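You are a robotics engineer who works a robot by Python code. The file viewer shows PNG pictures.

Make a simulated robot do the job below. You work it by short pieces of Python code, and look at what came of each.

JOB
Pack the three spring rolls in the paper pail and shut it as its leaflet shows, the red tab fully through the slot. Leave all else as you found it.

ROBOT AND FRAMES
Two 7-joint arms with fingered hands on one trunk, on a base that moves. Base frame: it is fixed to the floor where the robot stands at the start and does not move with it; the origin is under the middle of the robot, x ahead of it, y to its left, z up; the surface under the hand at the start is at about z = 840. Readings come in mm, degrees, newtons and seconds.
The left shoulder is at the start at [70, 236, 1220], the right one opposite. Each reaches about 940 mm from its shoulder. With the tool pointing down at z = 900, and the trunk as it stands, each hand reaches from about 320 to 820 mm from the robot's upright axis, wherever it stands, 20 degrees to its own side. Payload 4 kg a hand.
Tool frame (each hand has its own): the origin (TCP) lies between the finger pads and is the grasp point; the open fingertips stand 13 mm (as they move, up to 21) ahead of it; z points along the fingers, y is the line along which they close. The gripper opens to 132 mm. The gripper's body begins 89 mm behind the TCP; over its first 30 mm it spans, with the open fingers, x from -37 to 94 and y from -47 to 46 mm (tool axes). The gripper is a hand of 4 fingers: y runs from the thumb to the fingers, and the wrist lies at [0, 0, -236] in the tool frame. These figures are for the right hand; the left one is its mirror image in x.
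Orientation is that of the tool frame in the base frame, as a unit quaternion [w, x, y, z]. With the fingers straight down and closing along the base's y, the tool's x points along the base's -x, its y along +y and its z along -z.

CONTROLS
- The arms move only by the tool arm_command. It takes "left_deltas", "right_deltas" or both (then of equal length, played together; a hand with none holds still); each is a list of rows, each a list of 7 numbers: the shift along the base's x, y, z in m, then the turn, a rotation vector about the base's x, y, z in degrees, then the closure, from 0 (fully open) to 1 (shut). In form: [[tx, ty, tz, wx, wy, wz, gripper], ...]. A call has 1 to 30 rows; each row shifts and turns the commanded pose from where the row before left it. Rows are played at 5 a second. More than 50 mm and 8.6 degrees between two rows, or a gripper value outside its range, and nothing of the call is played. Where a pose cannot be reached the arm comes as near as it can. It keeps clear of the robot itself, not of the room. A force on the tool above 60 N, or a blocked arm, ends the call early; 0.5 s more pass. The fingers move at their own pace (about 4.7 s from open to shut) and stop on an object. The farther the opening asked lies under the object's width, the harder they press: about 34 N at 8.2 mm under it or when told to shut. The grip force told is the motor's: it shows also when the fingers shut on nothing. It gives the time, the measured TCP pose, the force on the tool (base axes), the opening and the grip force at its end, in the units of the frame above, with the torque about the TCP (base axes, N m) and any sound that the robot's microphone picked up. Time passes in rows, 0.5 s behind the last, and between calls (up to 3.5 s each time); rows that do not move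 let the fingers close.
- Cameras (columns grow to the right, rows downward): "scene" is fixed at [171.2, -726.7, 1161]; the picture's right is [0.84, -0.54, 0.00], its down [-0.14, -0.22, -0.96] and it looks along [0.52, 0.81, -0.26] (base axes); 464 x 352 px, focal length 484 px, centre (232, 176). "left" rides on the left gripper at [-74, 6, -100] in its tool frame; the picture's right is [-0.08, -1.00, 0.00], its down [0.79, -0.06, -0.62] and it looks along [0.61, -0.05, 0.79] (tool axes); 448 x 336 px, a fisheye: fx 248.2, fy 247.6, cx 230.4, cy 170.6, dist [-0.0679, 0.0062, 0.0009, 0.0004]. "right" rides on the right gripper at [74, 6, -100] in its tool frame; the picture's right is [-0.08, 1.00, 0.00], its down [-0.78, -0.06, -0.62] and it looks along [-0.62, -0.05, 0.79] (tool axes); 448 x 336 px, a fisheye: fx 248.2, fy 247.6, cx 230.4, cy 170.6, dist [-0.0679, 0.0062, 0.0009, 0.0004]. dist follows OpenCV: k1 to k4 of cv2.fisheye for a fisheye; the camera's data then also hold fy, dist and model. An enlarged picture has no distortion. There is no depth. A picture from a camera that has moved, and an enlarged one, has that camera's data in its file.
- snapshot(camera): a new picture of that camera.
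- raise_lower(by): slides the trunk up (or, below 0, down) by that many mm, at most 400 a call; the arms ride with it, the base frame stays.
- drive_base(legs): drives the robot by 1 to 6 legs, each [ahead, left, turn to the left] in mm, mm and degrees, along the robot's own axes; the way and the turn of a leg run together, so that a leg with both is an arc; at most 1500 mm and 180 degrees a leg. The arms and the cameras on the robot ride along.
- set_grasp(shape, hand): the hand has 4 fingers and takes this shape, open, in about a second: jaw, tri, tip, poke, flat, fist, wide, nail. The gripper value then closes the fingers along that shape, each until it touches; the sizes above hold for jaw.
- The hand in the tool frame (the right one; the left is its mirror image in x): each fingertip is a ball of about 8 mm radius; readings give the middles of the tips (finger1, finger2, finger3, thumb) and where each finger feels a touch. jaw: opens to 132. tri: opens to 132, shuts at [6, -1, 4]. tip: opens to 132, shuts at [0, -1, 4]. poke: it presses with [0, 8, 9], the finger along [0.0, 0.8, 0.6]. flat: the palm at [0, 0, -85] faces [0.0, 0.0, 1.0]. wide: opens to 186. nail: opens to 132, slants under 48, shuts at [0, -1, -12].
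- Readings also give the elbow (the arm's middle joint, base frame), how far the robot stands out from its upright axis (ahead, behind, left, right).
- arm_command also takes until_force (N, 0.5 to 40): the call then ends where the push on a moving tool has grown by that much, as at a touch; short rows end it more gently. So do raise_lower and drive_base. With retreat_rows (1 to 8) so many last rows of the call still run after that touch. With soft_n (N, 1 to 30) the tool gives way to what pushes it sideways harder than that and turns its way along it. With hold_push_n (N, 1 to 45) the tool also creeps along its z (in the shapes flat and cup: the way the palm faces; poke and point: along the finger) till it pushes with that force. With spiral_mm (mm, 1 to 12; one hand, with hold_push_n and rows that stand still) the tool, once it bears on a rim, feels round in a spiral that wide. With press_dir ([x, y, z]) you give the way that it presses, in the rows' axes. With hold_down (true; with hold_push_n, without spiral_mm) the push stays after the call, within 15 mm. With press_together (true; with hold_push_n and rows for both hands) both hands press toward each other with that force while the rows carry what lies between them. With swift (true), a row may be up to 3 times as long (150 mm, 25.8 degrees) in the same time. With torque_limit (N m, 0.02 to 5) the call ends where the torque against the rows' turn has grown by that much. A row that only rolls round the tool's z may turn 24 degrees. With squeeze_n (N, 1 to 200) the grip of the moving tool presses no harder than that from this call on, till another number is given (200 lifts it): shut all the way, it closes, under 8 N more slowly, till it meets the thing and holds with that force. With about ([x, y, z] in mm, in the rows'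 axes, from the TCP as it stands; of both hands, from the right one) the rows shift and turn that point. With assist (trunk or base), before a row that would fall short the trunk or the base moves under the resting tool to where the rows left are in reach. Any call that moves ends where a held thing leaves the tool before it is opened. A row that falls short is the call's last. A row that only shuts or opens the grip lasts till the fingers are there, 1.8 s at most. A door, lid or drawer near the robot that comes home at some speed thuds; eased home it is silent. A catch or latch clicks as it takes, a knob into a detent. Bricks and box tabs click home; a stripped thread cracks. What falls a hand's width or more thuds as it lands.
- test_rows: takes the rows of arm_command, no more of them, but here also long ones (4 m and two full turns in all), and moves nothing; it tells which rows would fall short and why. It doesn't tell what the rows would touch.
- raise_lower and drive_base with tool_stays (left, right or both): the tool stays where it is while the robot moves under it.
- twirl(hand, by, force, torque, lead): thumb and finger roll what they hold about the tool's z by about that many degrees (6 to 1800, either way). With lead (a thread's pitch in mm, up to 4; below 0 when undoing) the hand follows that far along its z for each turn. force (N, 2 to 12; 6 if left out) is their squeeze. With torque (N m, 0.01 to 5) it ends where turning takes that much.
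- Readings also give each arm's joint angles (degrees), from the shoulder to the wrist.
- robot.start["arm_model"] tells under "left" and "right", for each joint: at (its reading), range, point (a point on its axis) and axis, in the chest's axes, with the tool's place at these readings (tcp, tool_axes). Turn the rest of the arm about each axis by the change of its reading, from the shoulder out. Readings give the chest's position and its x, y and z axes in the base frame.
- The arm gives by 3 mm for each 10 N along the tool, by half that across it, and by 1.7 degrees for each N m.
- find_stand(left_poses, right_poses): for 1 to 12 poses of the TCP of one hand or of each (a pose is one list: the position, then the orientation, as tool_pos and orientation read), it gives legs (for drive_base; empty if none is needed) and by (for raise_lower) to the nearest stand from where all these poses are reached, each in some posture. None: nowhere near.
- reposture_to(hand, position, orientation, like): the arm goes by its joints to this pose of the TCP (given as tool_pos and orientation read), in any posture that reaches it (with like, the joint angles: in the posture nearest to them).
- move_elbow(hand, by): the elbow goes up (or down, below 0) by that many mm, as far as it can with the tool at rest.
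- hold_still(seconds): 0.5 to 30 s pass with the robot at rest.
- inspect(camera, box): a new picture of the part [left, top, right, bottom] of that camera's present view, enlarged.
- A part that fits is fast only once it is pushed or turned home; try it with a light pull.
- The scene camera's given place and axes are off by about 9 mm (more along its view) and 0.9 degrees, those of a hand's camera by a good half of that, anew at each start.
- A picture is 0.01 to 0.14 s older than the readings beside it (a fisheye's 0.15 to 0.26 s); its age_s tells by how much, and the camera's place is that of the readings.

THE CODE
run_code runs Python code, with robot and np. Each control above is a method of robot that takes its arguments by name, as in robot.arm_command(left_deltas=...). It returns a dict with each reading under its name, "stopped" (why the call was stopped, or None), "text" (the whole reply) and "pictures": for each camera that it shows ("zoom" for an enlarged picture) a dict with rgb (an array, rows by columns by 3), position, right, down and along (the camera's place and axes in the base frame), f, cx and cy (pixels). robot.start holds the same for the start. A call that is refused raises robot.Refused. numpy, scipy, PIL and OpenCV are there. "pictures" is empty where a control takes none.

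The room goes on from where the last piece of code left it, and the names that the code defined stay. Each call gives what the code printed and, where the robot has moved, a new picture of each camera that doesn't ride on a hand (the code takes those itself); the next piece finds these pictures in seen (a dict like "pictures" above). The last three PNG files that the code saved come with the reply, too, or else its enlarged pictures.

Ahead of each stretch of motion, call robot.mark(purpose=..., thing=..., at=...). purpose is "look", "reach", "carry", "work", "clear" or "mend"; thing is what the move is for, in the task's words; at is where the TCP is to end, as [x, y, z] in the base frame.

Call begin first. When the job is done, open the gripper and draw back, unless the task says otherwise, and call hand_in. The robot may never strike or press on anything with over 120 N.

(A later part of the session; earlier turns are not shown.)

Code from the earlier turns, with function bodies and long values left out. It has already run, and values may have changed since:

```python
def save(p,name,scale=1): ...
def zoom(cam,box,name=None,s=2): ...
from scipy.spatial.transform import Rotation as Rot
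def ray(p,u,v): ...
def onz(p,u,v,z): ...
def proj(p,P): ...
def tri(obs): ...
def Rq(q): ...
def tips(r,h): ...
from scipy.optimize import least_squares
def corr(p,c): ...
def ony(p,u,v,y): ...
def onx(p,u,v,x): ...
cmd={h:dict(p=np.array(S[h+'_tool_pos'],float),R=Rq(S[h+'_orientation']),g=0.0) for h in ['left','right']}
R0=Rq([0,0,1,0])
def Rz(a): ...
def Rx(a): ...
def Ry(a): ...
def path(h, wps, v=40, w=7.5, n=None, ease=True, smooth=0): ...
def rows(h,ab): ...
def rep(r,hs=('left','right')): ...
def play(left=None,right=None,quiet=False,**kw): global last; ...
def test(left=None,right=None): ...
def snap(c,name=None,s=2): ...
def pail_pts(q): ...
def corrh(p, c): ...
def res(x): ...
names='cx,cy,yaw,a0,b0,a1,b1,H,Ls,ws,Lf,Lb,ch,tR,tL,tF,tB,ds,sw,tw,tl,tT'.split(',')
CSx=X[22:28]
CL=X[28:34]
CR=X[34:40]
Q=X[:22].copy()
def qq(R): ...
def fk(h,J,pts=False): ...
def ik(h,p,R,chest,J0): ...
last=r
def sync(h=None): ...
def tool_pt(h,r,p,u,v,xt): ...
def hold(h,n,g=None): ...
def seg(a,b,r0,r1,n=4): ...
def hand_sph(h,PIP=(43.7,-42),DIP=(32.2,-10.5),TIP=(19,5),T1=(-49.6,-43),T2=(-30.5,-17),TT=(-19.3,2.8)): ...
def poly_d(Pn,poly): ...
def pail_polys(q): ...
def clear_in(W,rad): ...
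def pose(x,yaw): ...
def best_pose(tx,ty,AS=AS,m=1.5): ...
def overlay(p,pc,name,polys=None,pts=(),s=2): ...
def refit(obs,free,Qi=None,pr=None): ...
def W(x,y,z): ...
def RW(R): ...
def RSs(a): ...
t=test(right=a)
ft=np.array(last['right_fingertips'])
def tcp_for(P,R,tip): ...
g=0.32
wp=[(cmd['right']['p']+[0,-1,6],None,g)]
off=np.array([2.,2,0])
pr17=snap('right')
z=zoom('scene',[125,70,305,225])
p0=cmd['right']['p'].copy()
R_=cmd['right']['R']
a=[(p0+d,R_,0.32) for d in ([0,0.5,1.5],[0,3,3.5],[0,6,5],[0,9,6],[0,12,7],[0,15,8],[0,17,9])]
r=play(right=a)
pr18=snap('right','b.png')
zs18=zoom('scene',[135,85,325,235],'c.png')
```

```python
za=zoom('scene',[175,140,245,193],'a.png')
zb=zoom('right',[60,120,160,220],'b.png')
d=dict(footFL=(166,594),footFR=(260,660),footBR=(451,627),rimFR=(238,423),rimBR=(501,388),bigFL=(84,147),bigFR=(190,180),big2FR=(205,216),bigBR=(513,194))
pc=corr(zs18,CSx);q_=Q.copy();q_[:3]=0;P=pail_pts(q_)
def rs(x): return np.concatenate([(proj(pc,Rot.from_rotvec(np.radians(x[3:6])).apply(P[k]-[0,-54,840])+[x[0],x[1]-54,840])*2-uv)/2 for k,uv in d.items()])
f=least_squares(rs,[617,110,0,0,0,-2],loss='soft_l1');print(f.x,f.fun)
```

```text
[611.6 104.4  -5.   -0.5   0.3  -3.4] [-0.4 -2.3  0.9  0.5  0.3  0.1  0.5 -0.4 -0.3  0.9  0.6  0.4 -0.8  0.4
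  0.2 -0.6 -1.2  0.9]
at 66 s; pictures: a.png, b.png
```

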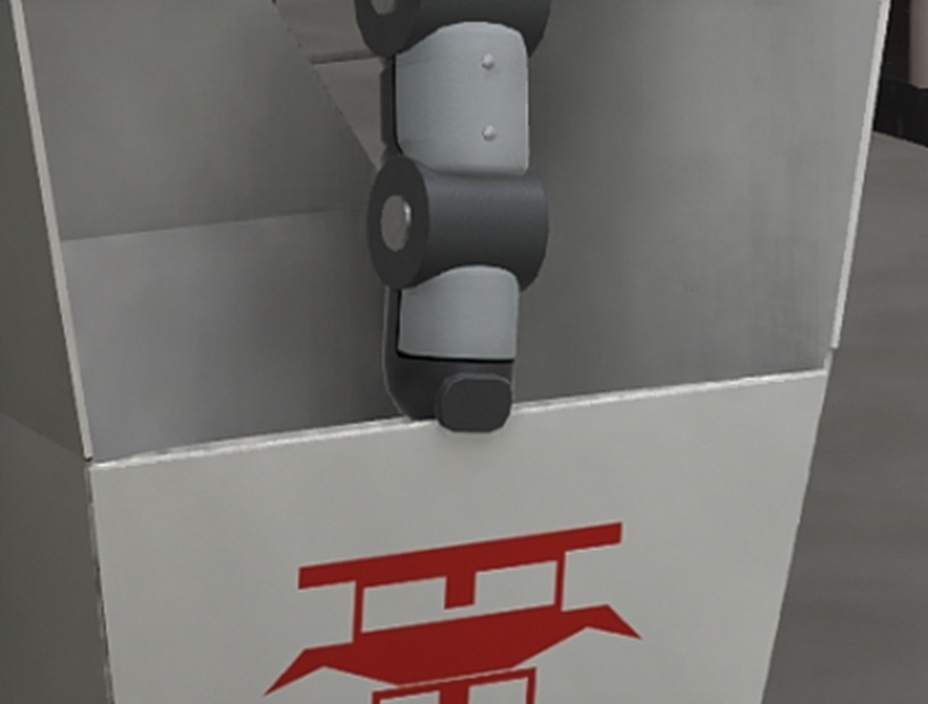

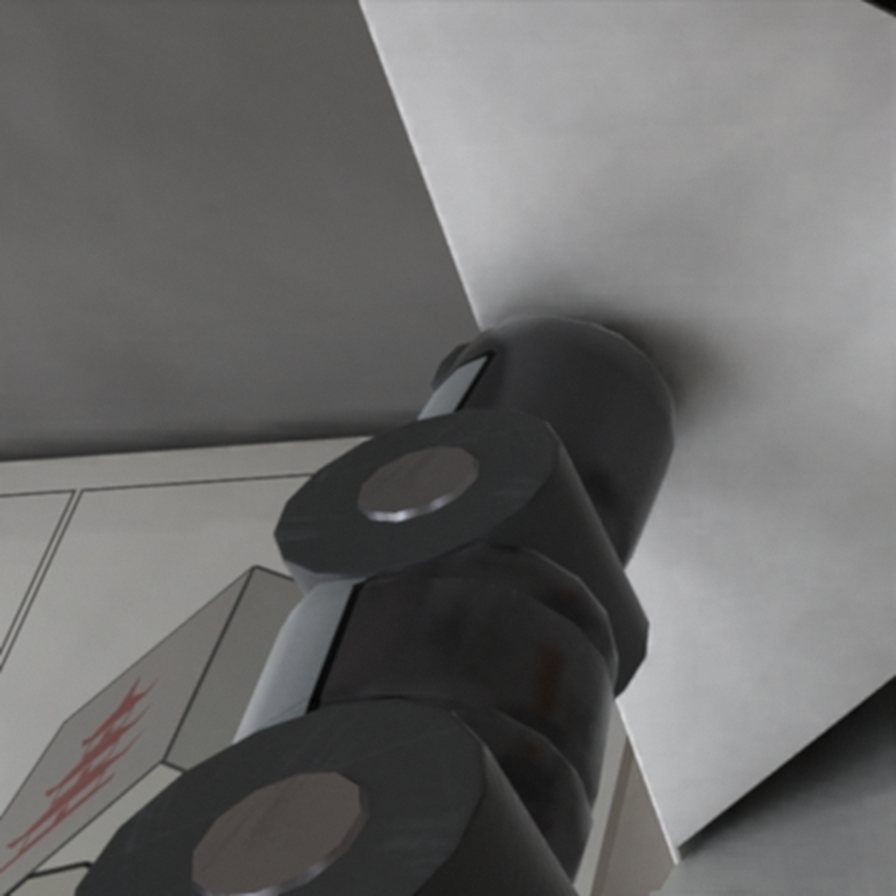

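```python
Q[:3]=[612.3,104.4,-3.4];PP=pail_polys(Q)
ch=np.array(last['chest position']);JL=np.array(last['left_joint angles'])
def chain(h,J,poses,ch):
    for p,R in poses: J,e1,e2=ik(h,np.array(p),R,ch,J)
    return J,round(e1,1),round(e2,1),(np.array(fk(h,J,True)[2])[3:6]+ch).round().tolist()
for dch in ([0,0,0],[-150,0,0]):
  for tau in (35,):
    print('camdown',dch,tau,chain('left',JL,[(W(0,35+100*(1-s),900+150*(1-s)),RW(Rx(-(90-tau)*s)*Rz(90)*R0)) for s in np.linspace(0.2,1,5)],ch+dch))
  for tau in (5,15,25):
    print('camup',dch,tau,chain('left',JL,[(W(0,35+150*(1-s),900+150*(1-s)),RW(Rx(-(90-tau)*s)*Rz(90+180*s)*R0)) for s in np.linspace(0.1,1,10)],ch+dch))
for dch in ([0,0,0],[-150,0,0],[-150,100,0],[-200,100,-70]):
    J=np.array([116.9,-13.1,-115.4,81.,-62.3,30.8,5.7])
    for th in (0,-40,-50,-60,-75,-90):
        J,e1,e2=ik('right',W(80,0,1030),RW(Ry(th)*Rz(90)*R0),ch+dch,J);print(dch,th,J,round(e1,1),round(e2,1))
```

```text
camdown [0, 0, 0] 35 (array([  89.7,   63.4, -129.5,  111.7,  -15.5,   28.2,  -44.6]), np.float64(0.0), np.float64(0.0), [[448.0, 536.0, 1270.0], [602.0, 376.0, 1097.0], [626.0, 333.0, 1036.0]])
camup [0, 0, 0] 5 (array([  56.1,   61.4, -107. ,   92.8,    4.2,   58.2,  134.8]), np.float64(0.0), np.float64(0.0), [[426.0, 527.0, 1176.0], [584.0, 414.0, 971.0], [628.0, 374.0, 921.0]])
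camup [0, 0, 0] 15 (array([  67.3,   64. , -114.6,   99.8,   -3.7,   48.1,  132.5]), np.float64(0.0), np.float64(0.0), [[430.0, 536.0, 1210.0], [591.0, 409.0, 1016.0], [628.0, 367.0, 961.0]])
camup [0, 0, 0] 25 (array([  76.1,   65.3, -118.5,  106. ,  -12.5,   37.9,  131.8]), np.float64(0.0), np.float64(0.0), [[432.0, 541.0, 1236.0], [598.0, 396.0, 1059.0], [627.0, 353.0, 1000.0]])
camdown [-150, 0, 0] 35 (array([  81.6,   47.4, -113.7,   80.9,  -24. ,   43.8,  -44.4]), np.float64(0.0), np.float64(0.0), [[373.0, 473.0, 1241.0], [589.0, 359.0, 1099.0], [626.0, 333.0, 1036.0]])
camup [-150, 0, 0] 5 (array([ 54.9,  37.7, -80.2,  50.8, -49.2,  71.7, 103.3]), np.float64(0.0), np.float64(0.0), [[365.0, 424.0, 1127.0], [612.0, 394.0, 995.0], [628.0, 374.0, 921.0]])
camup [-150, 0, 0] 15 (array([ 56.8,  42.9, -79.4,  61.9, -47.8,  58.6, 109.6]), np.float64(0.0), np.float64(0.0), [[355.0, 450.0, 1145.0], [607.0, 392.0, 1033.0], [628.0, 367.0, 961.0]])
camup [-150, 0, 0] 25 (array([ 61.3,  46.2, -82.6,  70.6, -46.7,  47.9, 115.6]), np.float64(0.0), np.float64(0.0), [[354.0, 466.0, 1168.0], [604.0, 380.0, 1070.0], [627.0, 353.0, 1000.0]])
[0, 0, 0] 0 [ 116.9   -8.3 -115.9   84.5  -62.5   29.4    7.2] 0.0 0.0
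[0, 0, 0] -40 [ 124.6  -19.7 -117.3  108.   -68.8  -11.    39.3] 0.0 0.0
[0, 0, 0] -50 [ 116.5  -23.  -115.1  108.   -84.   -23.2   47. ] 0.1 0.0
[0, 0, 0] -60 [ 117.   -23.  -118.2  111.5  -84.   -30.3   51. ] 12.9 6.2
[0, 0, 0] -75 [ 116.6  -23.  -123.   113.6  -84.   -40.4   53.5] 33.4 15.9
[0, 0, 0] -90 [ 113.9  -23.  -128.5  112.3  -84.   -52.2   52.7] 55.8 25.5
[-150, 0, 0] 0 [ 113.1  -23.  -146.1   47.7  -42.9   56.6   -0.7] 3.7 1.4
[-150, 0, 0] -40 [ 125.2  -23.  -138.1   85.2  -45.6    0.1   22.3] 0.0 0.0
[-150, 0, 0] -50 [ 120.9  -23.  -134.4   87.8  -55.2  -15.    25.1] 0.0 0.0
[-150, 0, 0] -60 [ 113.7  -23.  -131.    87.7  -66.7  -30.5   28.5] 0.0 0.0
[-150, 0, 0] -75 [  99.9  -23.  -128.1   82.5  -84.   -54.1   35.3] 1.8 0.7
[-150, 0, 0] -90 [  72.2   -8.8 -103.4   76.4  -80.4 -104.4    4.5] 0.0 0.0
[-150, 100, 0] 0 [ 114.1   -8.5 -136.1   59.2  -56.4   45.   -15.2] 0.0 0.0
[-150, 100, 0] -40 [ 122.5   -3.9 -133.5   99.   -50.5  -12.9   13.8] 0.0 0.0
[-150, 100, 0] -50 [ 121.7   -7.8 -135.4  102.9  -53.9  -25.4   22.1] 0.0 0.0
[-150, 100, 0] -60 [ 119.3  -13.3 -137.9  104.2  -60.7  -36.6   32.7] 0.0 0.0
[-150, 100, 0] -75 [ 111.1  -23.  -143.8  100.4  -78.9  -48.9   54. ] 0.0 0.0
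[-150, 100, 0] -90 [ 105.2  -23.  -147.    94.8  -84.   -58.5   57.2] 19.7 8.0
[-200, 100, -70] 0 [ 112.3  -17.8 -147.    34.3  -63.8   63.2  -29.3] 4.2 1.6
[-200, 100, -70] -40 [ 127.3   -3.2 -133.6   89.7  -48.8   -2.1    5.7] 0.0 0.0
[-200, 100, -70] -50 [ 127.6   -5.2 -135.    95.6  -49.8  -15.6   12.4] 0.0 0.0
[-200, 100, -70] -60 [ 126.4   -8.9 -137.1   99.1  -53.3  -28.2   20.4] 0.0 0.0
[-200, 100, -70] -75 [ 121.   -16.5 -141.2   99.   -65.3  -44.5   36.6] 0.0 0.0
[-200, 100, -70] -90 [ 110.5  -23.  -146.8   91.8  -84.   -56.9   55.3] 2.7 1.0
at 66 s; pictures: none, as the robot has not moved
```

```python
sync('left')
RH=RW(Rx(-80)*Rz(270)*R0)
p0=cmd['left']['p'].copy();p1=W(0,200,950)
wp=[(p0+(p1-p0)*np.array([s,s**2,s**1.5]),RW(Rx(-80*s)*Rz(90+180*s)*R0),max(0,0.8*(1-s*1.1))) for s in np.linspace(0.1,1,10)]+[(W(0,115,919),RH,0)]
aL=path('left',wp,v=30,w=8.3)
pr_=cmd['right']['p'].copy();R_=cmd['right']['R']
aR=[(pr_+[0,-0.5,1.5],R_,0.28),(pr_+[0,-1,3],R_,0.24),(pr_+[0,-2,6],R_,0.2),(pr_+[0,-3,12],R_,0.16),(pr_+[0,-4,20],R_,0.15),(pr_+[0,-5,26],R_,0.15)]
print(len(aL));t=test(aL,aR)
if t.startswith('every'):
    robot.mark(purpose='reach',thing='paper pail, to steady it',at=W(0,51,908).round().tolist())
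    r=play(aL,aR); print(r['right_fingertips'],tips(r,'right'))
    pr19=snap('right');overlay(pr19,corrh(pr19,CR),'b.png')
    pl19=zoom('left',[0,0,448,336]);overlay(pl19,corrh(pl19,CL),'a.png')
    zs19=zoom('scene',[135,85,325,235]); overlay(zs19,corr(zs19,CSx),'c.png')
```

```text
29
every row is in reach
left fingertips at the last pose, as now bent (base frame): [[642.0, 207.0, 940.0], [642.0, 212.0, 917.0], [643.0, 215.0, 895.0], [598.0, 216.0, 917.0]]
right fingertips at the last pose, as now bent (base frame): [[594.0, 178.0, 978.0], [617.0, 177.0, 975.0], [640.0, 177.0, 972.0], [612.0, 40.0, 975.0]]
t 72.7 stopped None
left [622.4, 219.5, 917.4] cmd [619.1 219.2 919. ] angerr 0.2 F [-0.1, 0.3, -0.2] w 131.6 gf 0.0 J [59.2, 70.2, -102.1, 92.2, -12.7, 63.6, 125.8]
right [616.0, 109.0, 983.1] cmd [615.5 105.5 980.7] angerr 0.1 F [0.7, 0.0, -1.2] w 157.9 gf 0.1 J [110.3, -7.4, -112.2, 92.1, -62.4, 26.9, 102.5]
   left joints allow a turn about the tool's z of [320.0, -80.0]
   right joints allow a turn about the tool's z of [70.0, -150.0]
[[23.2, 87.2, -2.4], [-0.1, 85.7, -2.1], [-23.2, 86.9, -3.7], [0.2, -89.6, -5.3]] [[596.3 196.9 988.7]
 [619.3 194.6 985.1]
 [642.4 195.  983.5]
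 [613.5  19.4 988.4]]
at 73 s; pictures: scene, b.png, a.png, c.png
```

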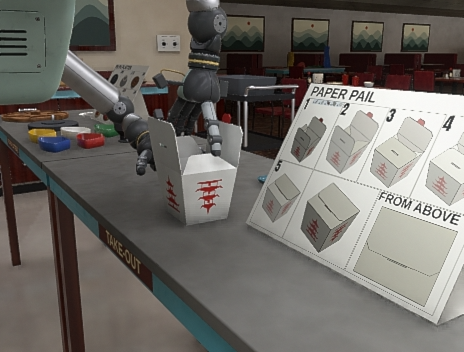

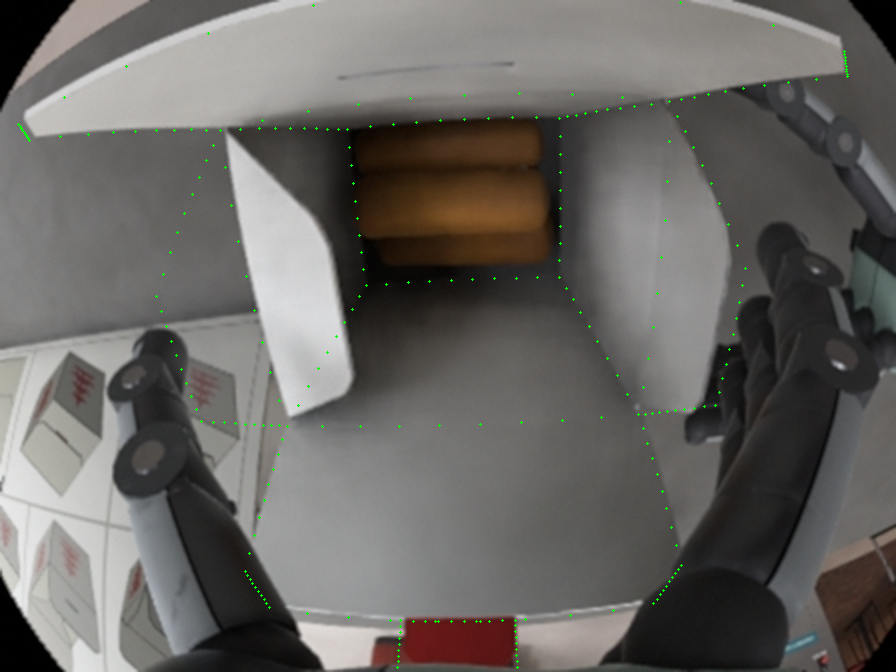

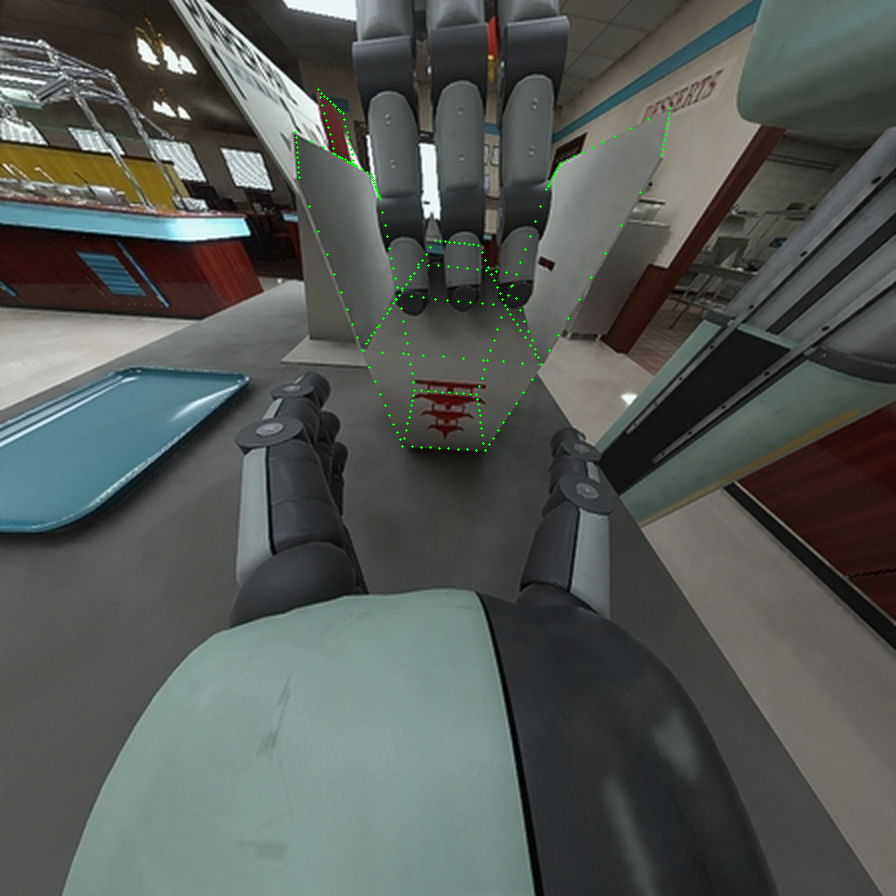

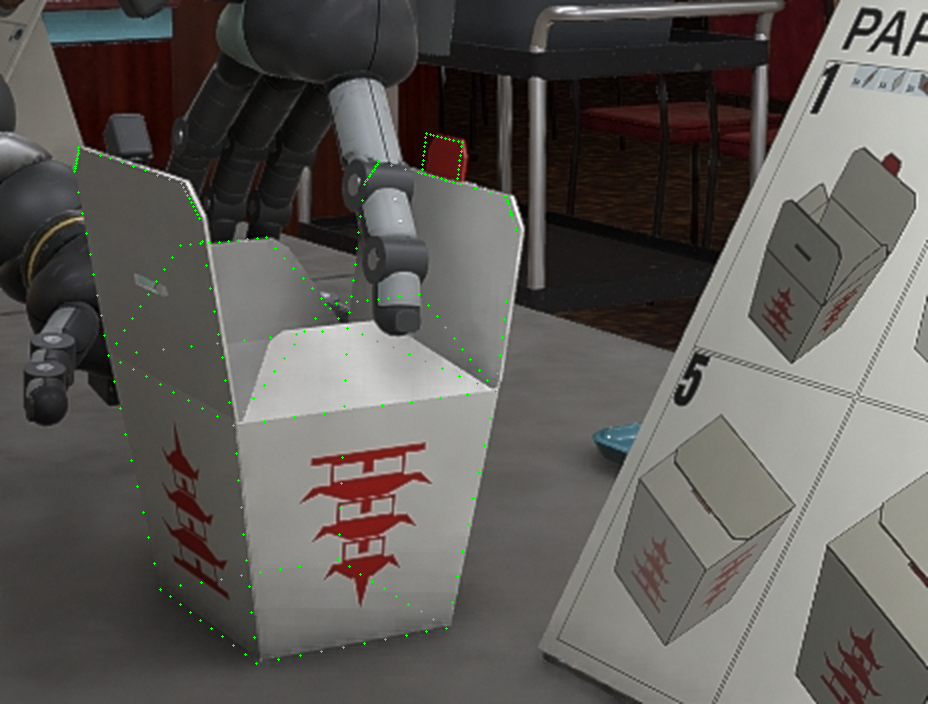

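```python
q1=Q.copy();q1[names.index('tR')]=-90
_=refit([(corrh(pr18,CR),dict(rimFR=(178,143),rimBR=(265,458),sideFR=(350,232),sideBR=(368,357),rimBL=(652,462)))],['cx','cy','yaw','tR'],q1)
q1[names.index('tR')]=-60
q2=refit([(corrh(pr19,CR),dict(rimFR=(226,129),rimBR=(288,420),sideFR=(331,243),sideBR=(354,378),sideFL=(729,250),sideBL=(703,388))),(corr(zs19,CSx),dict(footFR=(260,660),footBR=(451,627),rimFR=(238,423),rimBR=(501,388),sideFR=(285,331),sideBR=(388,319),bigFL=(84,147),bigFR=(190,180),bigBR=(513,194),sideBL=(275,238)))],['cx','cy','yaw','tR','tL','tF','tB'],q1)
sync()
r=play(left=path('left',[(W(0.5,50,908),RH,0)],v=20))
if not r['stopped'] and 'left_touch' not in r:
    r=play(left=hold('left',2,1.0),squeeze_n=7); print(r['left_fingertips'],tips(r,'left'))
pl20=zoom('left',[0,0,448,336]);overlay(pl20,corrh(pl20,CL),'a.png')
zs20=zoom('scene',[135,85,325,235]); overlay(zs20,corr(zs20,CSx),'c.png')
```

```text
{'cx': 611.9, 'cy': 107.1, 'yaw': -3.4, 'tR': -108.8} res [-0.5 -1.2 -0.4  3.9 -0.   0.6  0.2 -0.4  0.5  0.3]
{'cx': 611.4, 'cy': 105.3, 'yaw': -2.2, 'tR': -57.6, 'tL': 0.2, 'tF': 6.6, 'tB': 12.2} res [ -3.3   1.2   1.8   3.3  -1.5   3.3   0.1   0.9  -0.    4.9  -0.2   6.3
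  -1.7   1.3  -3.1  -0.3  -1.8   1.   -3.7   0.8  -3.6   1.8 -10.    2.5
  -0.8  -0.5   0.8   0.7  -0.1   1.3  -4.7   0.2]
t 74.3 stopped None
left [615.8, 152.7, 908.4] cmd [615.8 154.3 908. ] angerr 0.2 F [-1.0, -1.0, -1.3] w 131.6 gf 0.1 J [55.1, 66.3, -98.9, 97.5, -10.3, 54.1, 127.9]
   left joints allow a turn about the tool's z of [320.0, -50.0]
t 76.5 stopped None
left [615.6, 152.7, 908.4] cmd [615.8 154.3 908. ] angerr 0.2 F [-0.7, 0.0, 0.2] w 106.0 gf 6.9 J [55.2, 66.3, -98.9, 97.5, -10.3, 54.1, 127.8]
   left_mean force [0.29, 0.0, -0.02]
   left_touch [[-23.5, 57.0, 5.7], [-1.2, 53.3, 4.9], [22.2, 49.7, 4.9], [-0.9, -56.4, -17.3]]
   right_mean force [-0.21, -0.22, -0.03]
   left joints allow a turn about the tool's z of [320.0, -50.0]
[[-23.6, 63.4, 4.5], [0.3, 59.4, 4.4], [23.2, 56.0, 5.7], [0.1, -63.5, 3.2]] [[678.3 140.4 931.1]
 [674.6 144.8 907.5]
 [671.5 147.7 884.7]
 [552.  153.4 907.6]]
at 77 s; pictures: scene, a.png, c.png
```

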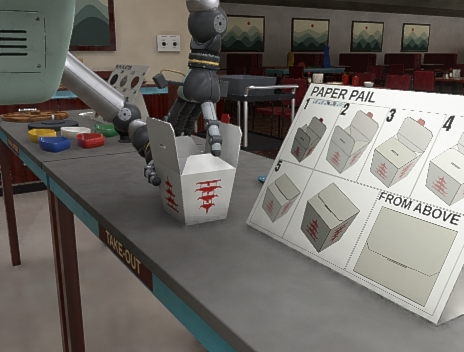

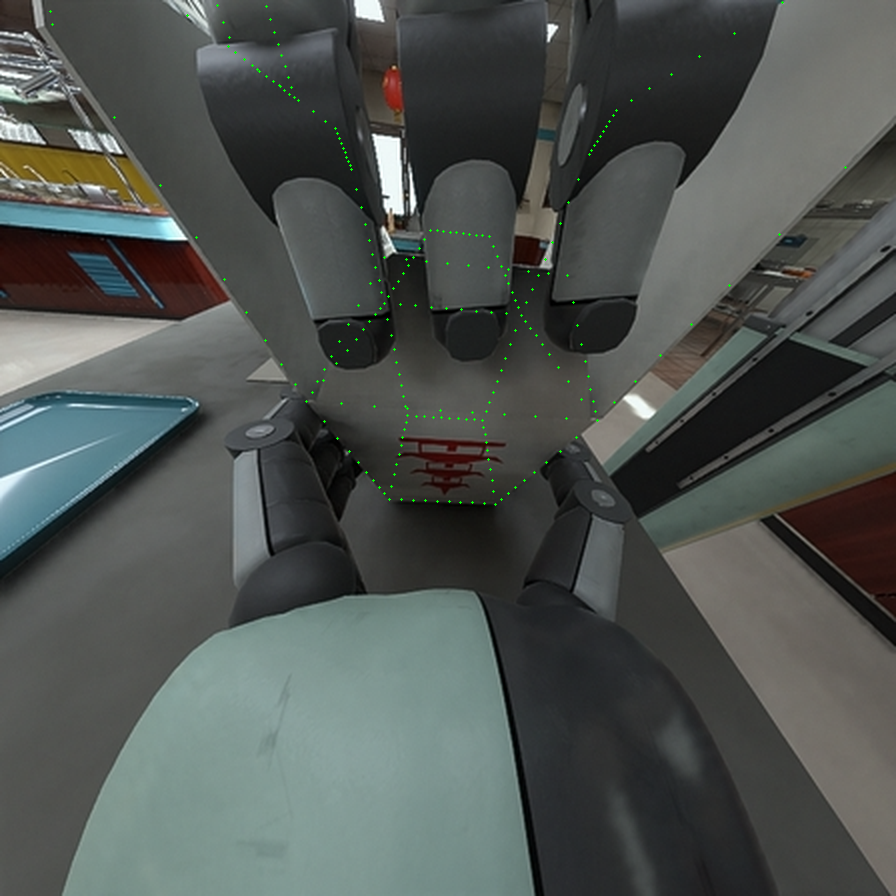

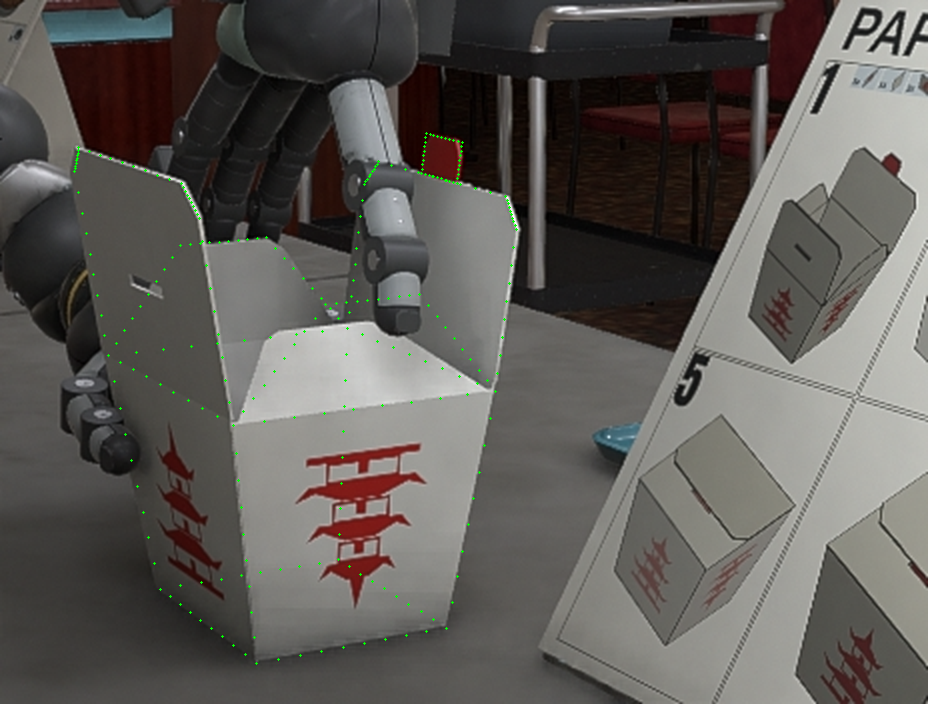

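```python
Q[:3]=[611.5,105,-3.4];PP=pail_polys(Q)
sync('right');ft=np.array(last['right_fingertips'])
R_=RSs(0);wp=[]
for a_ in (5,30,60,90,115,132):
    t=np.radians(a_);wp.append((tcp_for(W(3,69-33*np.sin(t)+8.7*np.cos(t),946+33*np.cos(t)+8.7*np.sin(t)),R_,ft[1]),R_,None))
a=path('right',wp,v=9)
a+=[a[-1]]*4
t=test(right=a)
if t.startswith('every'):
    robot.mark(purpose='work',thing='fold the left side flap in',at=a[-1][0].round().tolist())
    r=play(right=a); print(tips(r,'right'))
    pr21=snap('right');overlay(pr21,corrh(pr21,CR),'b.png')
    z=zoom('scene',[135,85,325,235]); overlay(z,corr(z,CSx),'c.png')
```

```text
every row is in reach
right fingertips at the last pose, as now bent (base frame): [[594.0, 145.0, 933.0], [617.0, 143.0, 930.0], [640.0, 142.0, 926.0], [606.0, -32.0, 932.0]]
t 80.3 stopped None
right [610.3, 57.6, 928.1] cmd [611.3  57.9 928.3] angerr 0.3 F [-0.4, 0.0, 0.7] w 157.8 gf 0.0 J [105.3, -1.0, -116.9, 99.2, -59.1, 18.8, 103.1]
   left_mean force [0.28, 0.41, -0.26]
   left_touch [[-24.4, 56.4, 5.1], [-0.8, 52.8, 4.9], [22.6, 50.1, 4.8], [-0.6, -55.8, -16.9]]
   right_mean force [-0.34, -0.59, 0.19]
   right_touch [None, None, [-28.2, 93.9, 3.2], None]
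   right joints allow a turn about the tool's z of [70.0, -200.0]
[[593.  146.  933.6]
 [615.8 144.6 931. ]
 [638.6 142.6 926.4]
 [605.5 -31.9 933.6]]
at 80 s; pictures: scene, b.png, c.png
```

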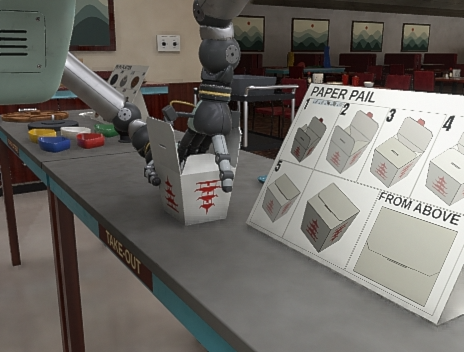

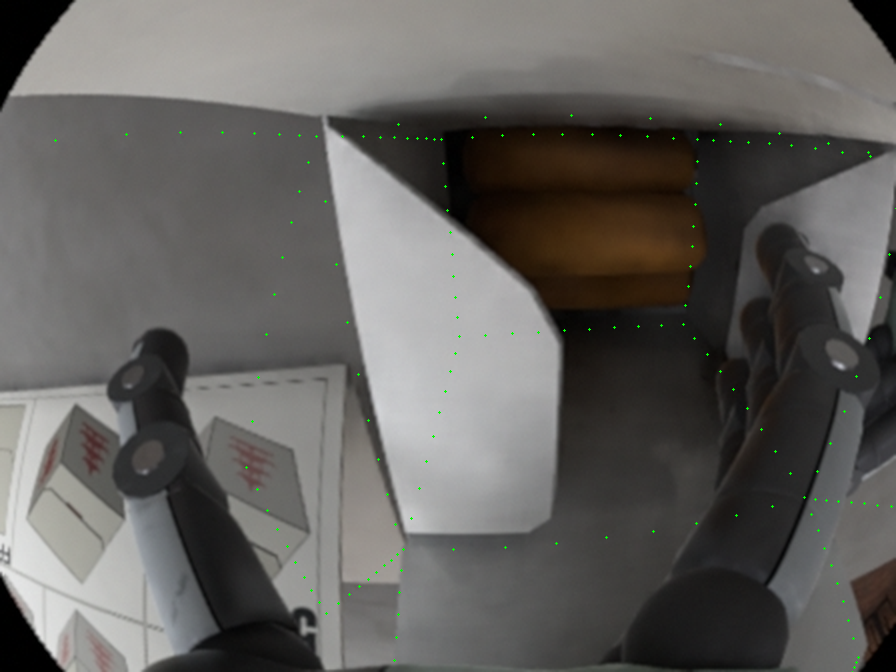

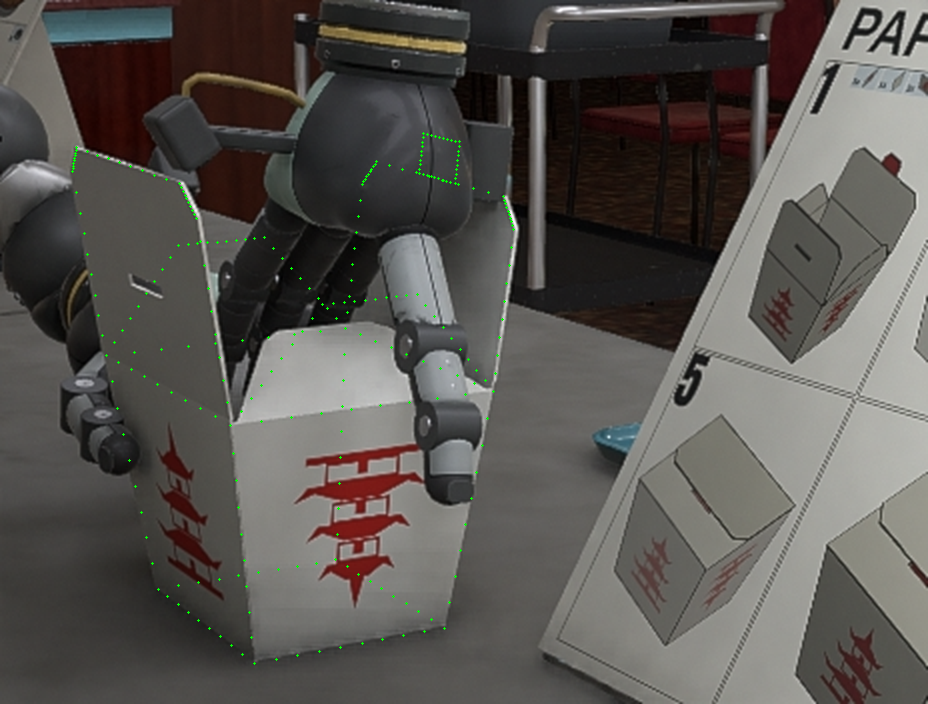

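```python
sync('right');R_=RSs(0);gT=0.41
f3=np.array([-23,62.5,6.]);f2=np.array([0,62.5,6.]);f1=np.array([23,62.5,6.])
p0=cmd['right']['p']
wp=[(p0+[0,-3,35],R_,0.15),(p0+[-3,-6,95],R_,0.25),(tcp_for(W(-15,8,1058),R_,f3),R_,0.33),(tcp_for(W(-82,0,1064),R_,f3),R_,gT),(tcp_for(W(-94,0,1045),R_,f3),R_,gT),(tcp_for(W(-88,0,1027),R_,f3),R_,gT)]
a=path('right',wp,v=25,smooth=0.6)
for a_ in np.linspace(-6,84,10):
    t=np.radians(a_);Rr=np.interp(a_,[-6,84],[82,70]);a.append((tcp_for(W(-57.5+Rr*np.sin(t)-8.7*np.cos(t),0,947.5+Rr*np.cos(t)+8.7*np.sin(t)),R_,f3),R_,gT))
print(len(a));t=test(right=a)
if t.startswith('every'):
    robot.mark(purpose='reach',thing='slot flap',at=a[-11][0].round().tolist())
    r=play(right=a[:-10]); print(r['right_fingertips'],tips(r,'right'))
    pl22=zoom('left',[0,0,448,336]);overlay(pl22,corrh(pl22,CL),'a.png')
    pr22=snap('right');overlay(pr22,corrh(pr22,CR),'b.png')
    z=zoom('scene',[105,85,295,235]); overlay(z,corr(z,CSx),'c.png')
    a_slot=a[-10:]
```

```text
23
every row is in reach
right fingertips at the last pose, as now bent (base frame): [[581.0, 131.0, 978.0], [603.0, 129.0, 974.0], [626.0, 128.0, 970.0], [593.0, -46.0, 976.0]]
t 83.4 stopped None
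right [499.6, 48.8, 1034.8] cmd [ 498.    49.1 1036.1] angerr 0.3 F [-0.2, 0.3, 0.8] w 110.5 gf 0.0 J [115.6, 3.6, -101.2, 122.6, -63.4, 22.7, 124.5]
   left_touch [[-23.8, 55.6, 4.9], [-0.3, 52.6, 4.8], [21.9, 50.7, 4.7], [-0.6, -56.4, -17.1]]
   right joints allow a turn about the tool's z of [50.0, -310.0]
[[23.1, 62.7, 5.1], [0.6, 61.6, 6.0], [-23.3, 62.6, 6.4], [0.4, -64.6, 3.9]] [[ 480.   112.9 1033.1]
 [ 502.   110.4 1029.2]
 [ 525.7  109.9 1025.5]
 [ 494.6  -15.6 1030.7]]
at 83 s; pictures: scene, a.png, b.png, c.png
```

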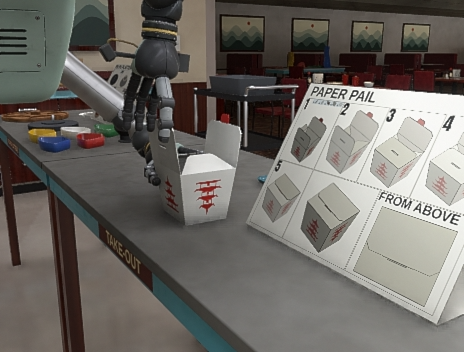

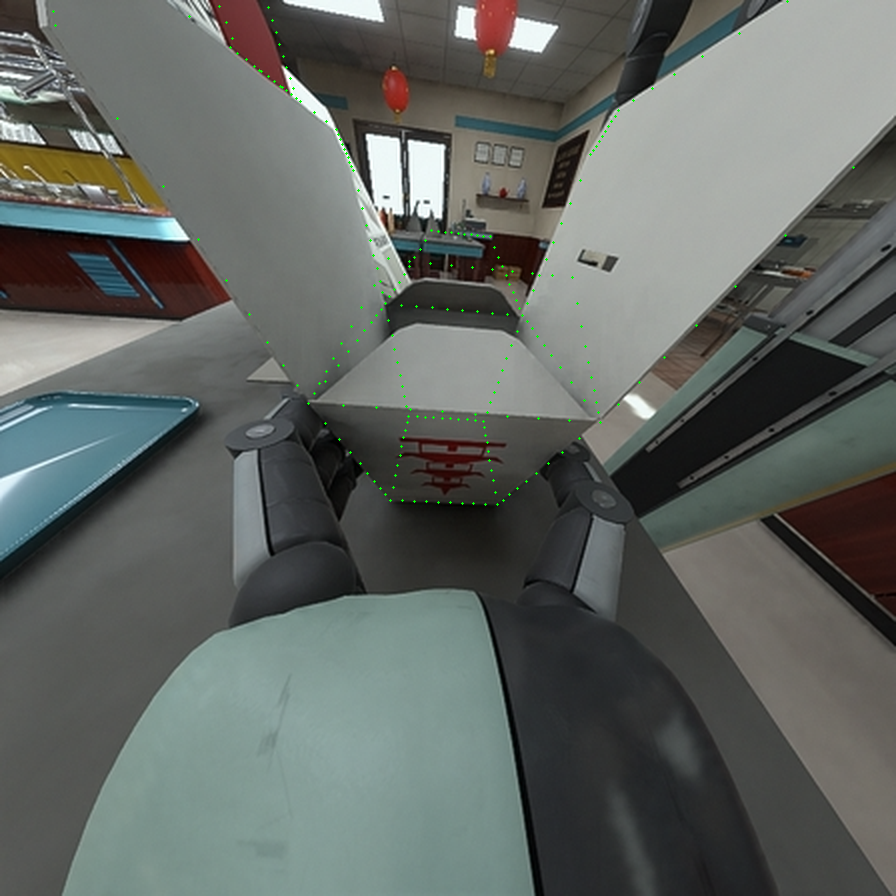

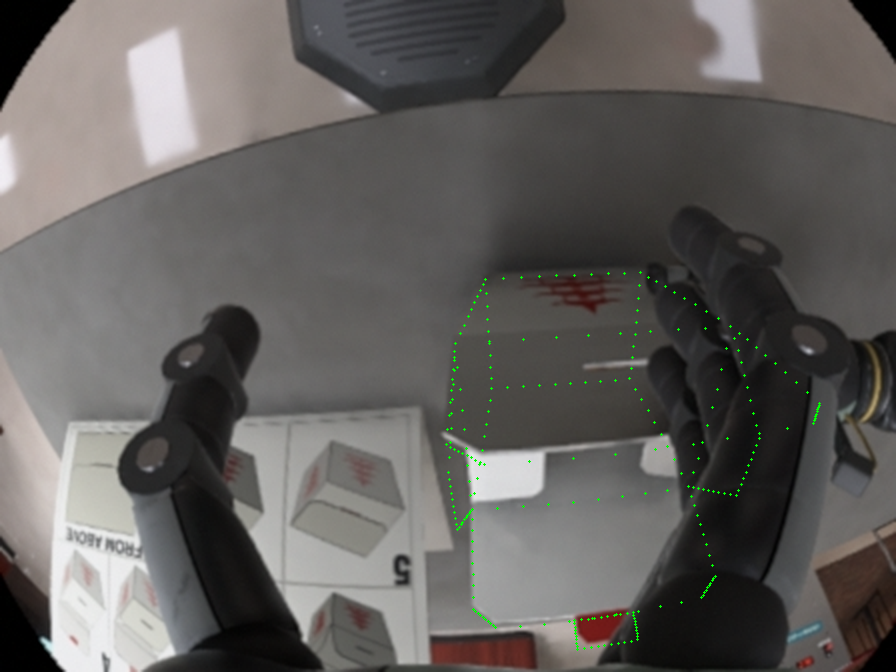

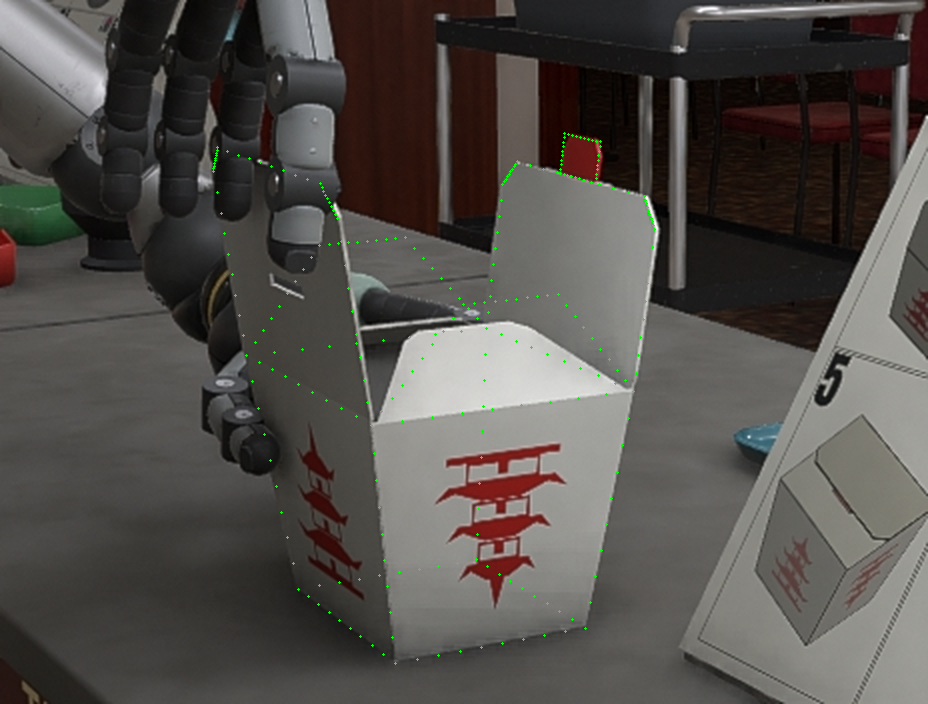

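```python
zs22a=zoom('scene',[135,110,212,168]);zs22b=zoom('scene',[190,105,267,170]);r22=last
robot.mark(purpose='work',thing='fold the slot flap down',at=(a_slot[-1][0]-[0,0,7]).round().tolist())
r=play(right=a_slot)
if not r['stopped'] and r['right_force'][2]<3:
    p0=cmd['right']['p'];r=play(right=[(p0+[0,0,-1.5*i],R_,gT) for i in range(1,9)],until_force=2.0)
print(tips(r,'right'))
pl23=zoom('left',[70,0,380,130],'a.png')
pr23=snap('right');overlay(pr23,corrh(pr23,CR),'b.png')
zs23=zoom('scene',[135,100,275,206],'c.png');r23=last
```

```text
t 85.8 stopped None
right [598.3, 41.4, 971.1] cmd [597.1  43.2 972.6] angerr 0.3 F [-0.5, 0.9, 0.2] w 109.7 gf 0.0 J [109.6, 3.2, -113.0, 106.1, -61.3, 20.3, 105.7]
   left_touch [[-24.4, 56.4, 4.8], [-1.9, 52.8, 4.9], [22.0, 49.3, 4.7], [-0.2, -55.8, -17.4]]
   right_touch [None, None, [-27.4, 68.1, 13.6], None]
   right joints allow a turn about the tool's z of [70.0, -250.0]
t 87.8 stopped stopped in row 8 (right hand): the force on the tool changed by as much as was asked; the commanded pose now lies on the row's line, as far along as the tool got
right [598.1, 42.6, 963.5] cmd [598.1  42.6 963.5] angerr 0.0 F [-1.1, 0.2, 1.2] w 109.5 gf 0.0 J [109.9, 3.0, -114.2, 106.2, -60.0, 20.0, 106.1]
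   left_touch [[-24.1, 56.4, 5.2], [-1.4, 53.3, 4.6], [22.1, 48.6, 5.6], [-0.4, -57.3, -16.2]]
   right_touch [None, None, [-28.3, 66.4, 13.7], None]
   right joints allow a turn about the tool's z of [70.0, -250.0]
   stopped in row 8 (right hand) the force on the tool changed by as much as was asked; the commanded pose now lies on the row's line, as far along as the tool got
[[579.  107.2 960.9]
 [601.2 104.8 960. ]
 [623.6 104.1 955.3]
 [593.4 -22.  960.1]]
at 88 s; pictures: scene, a.png, b.png, c.png
```

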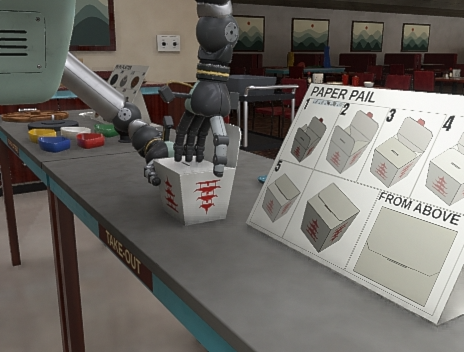

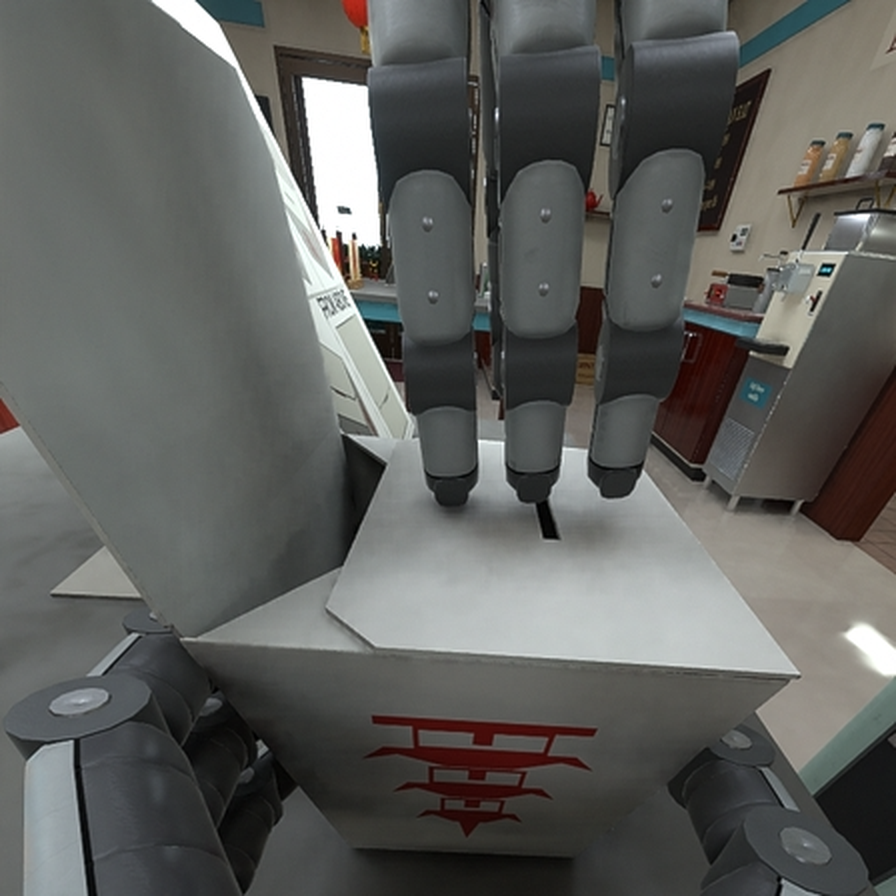

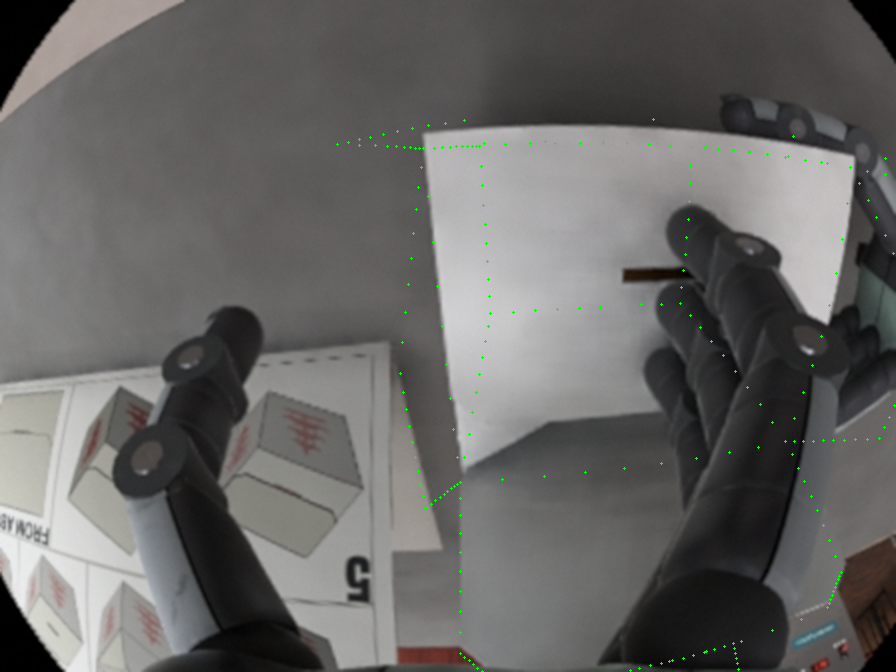

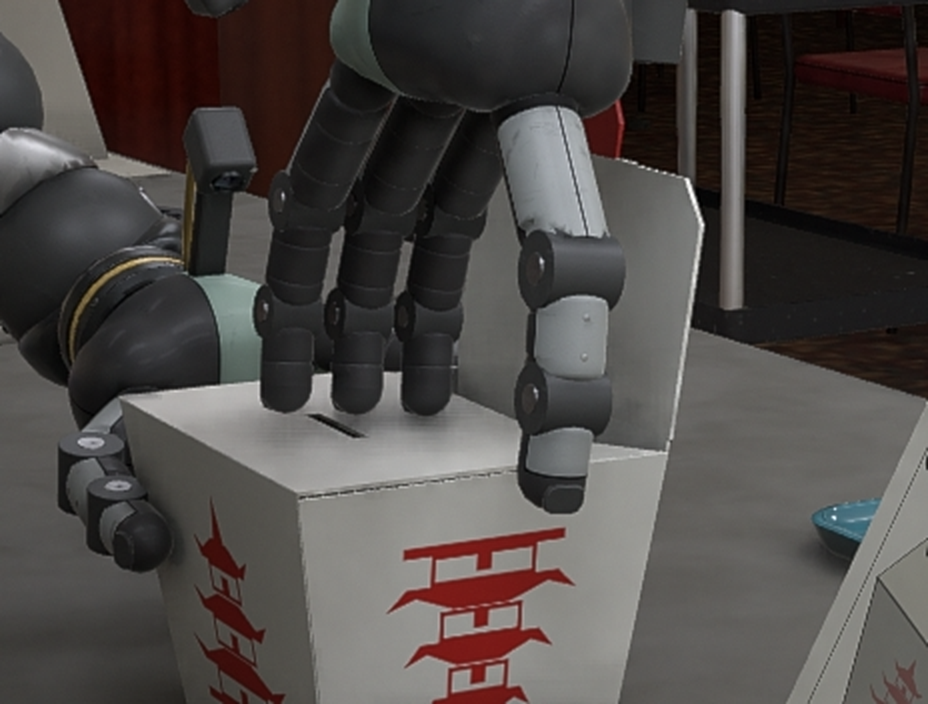

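```python
def toP(X_): return Rz(-Q[2]).apply(np.array(X_)-[Q[0],Q[1],0])
for nm,pc,d in [('L',corrh(pl23,CL),dict(FL=(799,676),s1=(544,540),s2=(561,540),tipL=(327,609),BL=(187,641),tipR=(386,463),BR=(343,434))),
 ('R',corrh(pr23,CR),dict(FR=(423,133),FL=(855,155),s1=(622,282),s2=(622,269),BR=(464,472))),
 ('S',corr(zs23,CSx),dict(FL=(120,397),FR=(297,491),s2L=(308,415),s1L=(320,413),s2R=(355,438),s1R=(367,435),BR=(667,452)))]:
    print(nm,{k:toP(onz(pc,u/2,v/2,947.5))[:2].round(1).tolist() for k,(u,v) in d.items()})
save(zs22b,'a.png',2)
zt_=zoom('left',[60,0,200,10],'b.png')
zf=zoom('scene',[350,195,464,310],'c.png')
```

```text
L {'FL': [-58.8, 69.9], 's1': [-13.9, 18.0], 's2': [-18.6, 17.1], 'tipL': [34.3, 58.3], 'BL': [56.0, 71.6], 'tipR': [35.6, -33.0], 'BR': [56.2, -62.1]}
R {'FR': [-62.7, -69.4], 'FL': [-63.5, 70.5], 's1': [-18.1, -17.4], 's2': [-22.1, -17.6], 'BR': [52.1, -67.8]}
S {'FL': [-59.0, 71.8], 'FR': [-56.9, -64.0], 's2L': [-17.3, 20.7], 's1L': [-13.0, 21.5], 's2R': [-17.0, -13.8], 's1R': [-12.3, -12.0], 'BR': [55.5, -73.2]}
at 88 s; pictures: a.png, b.png, c.png
```

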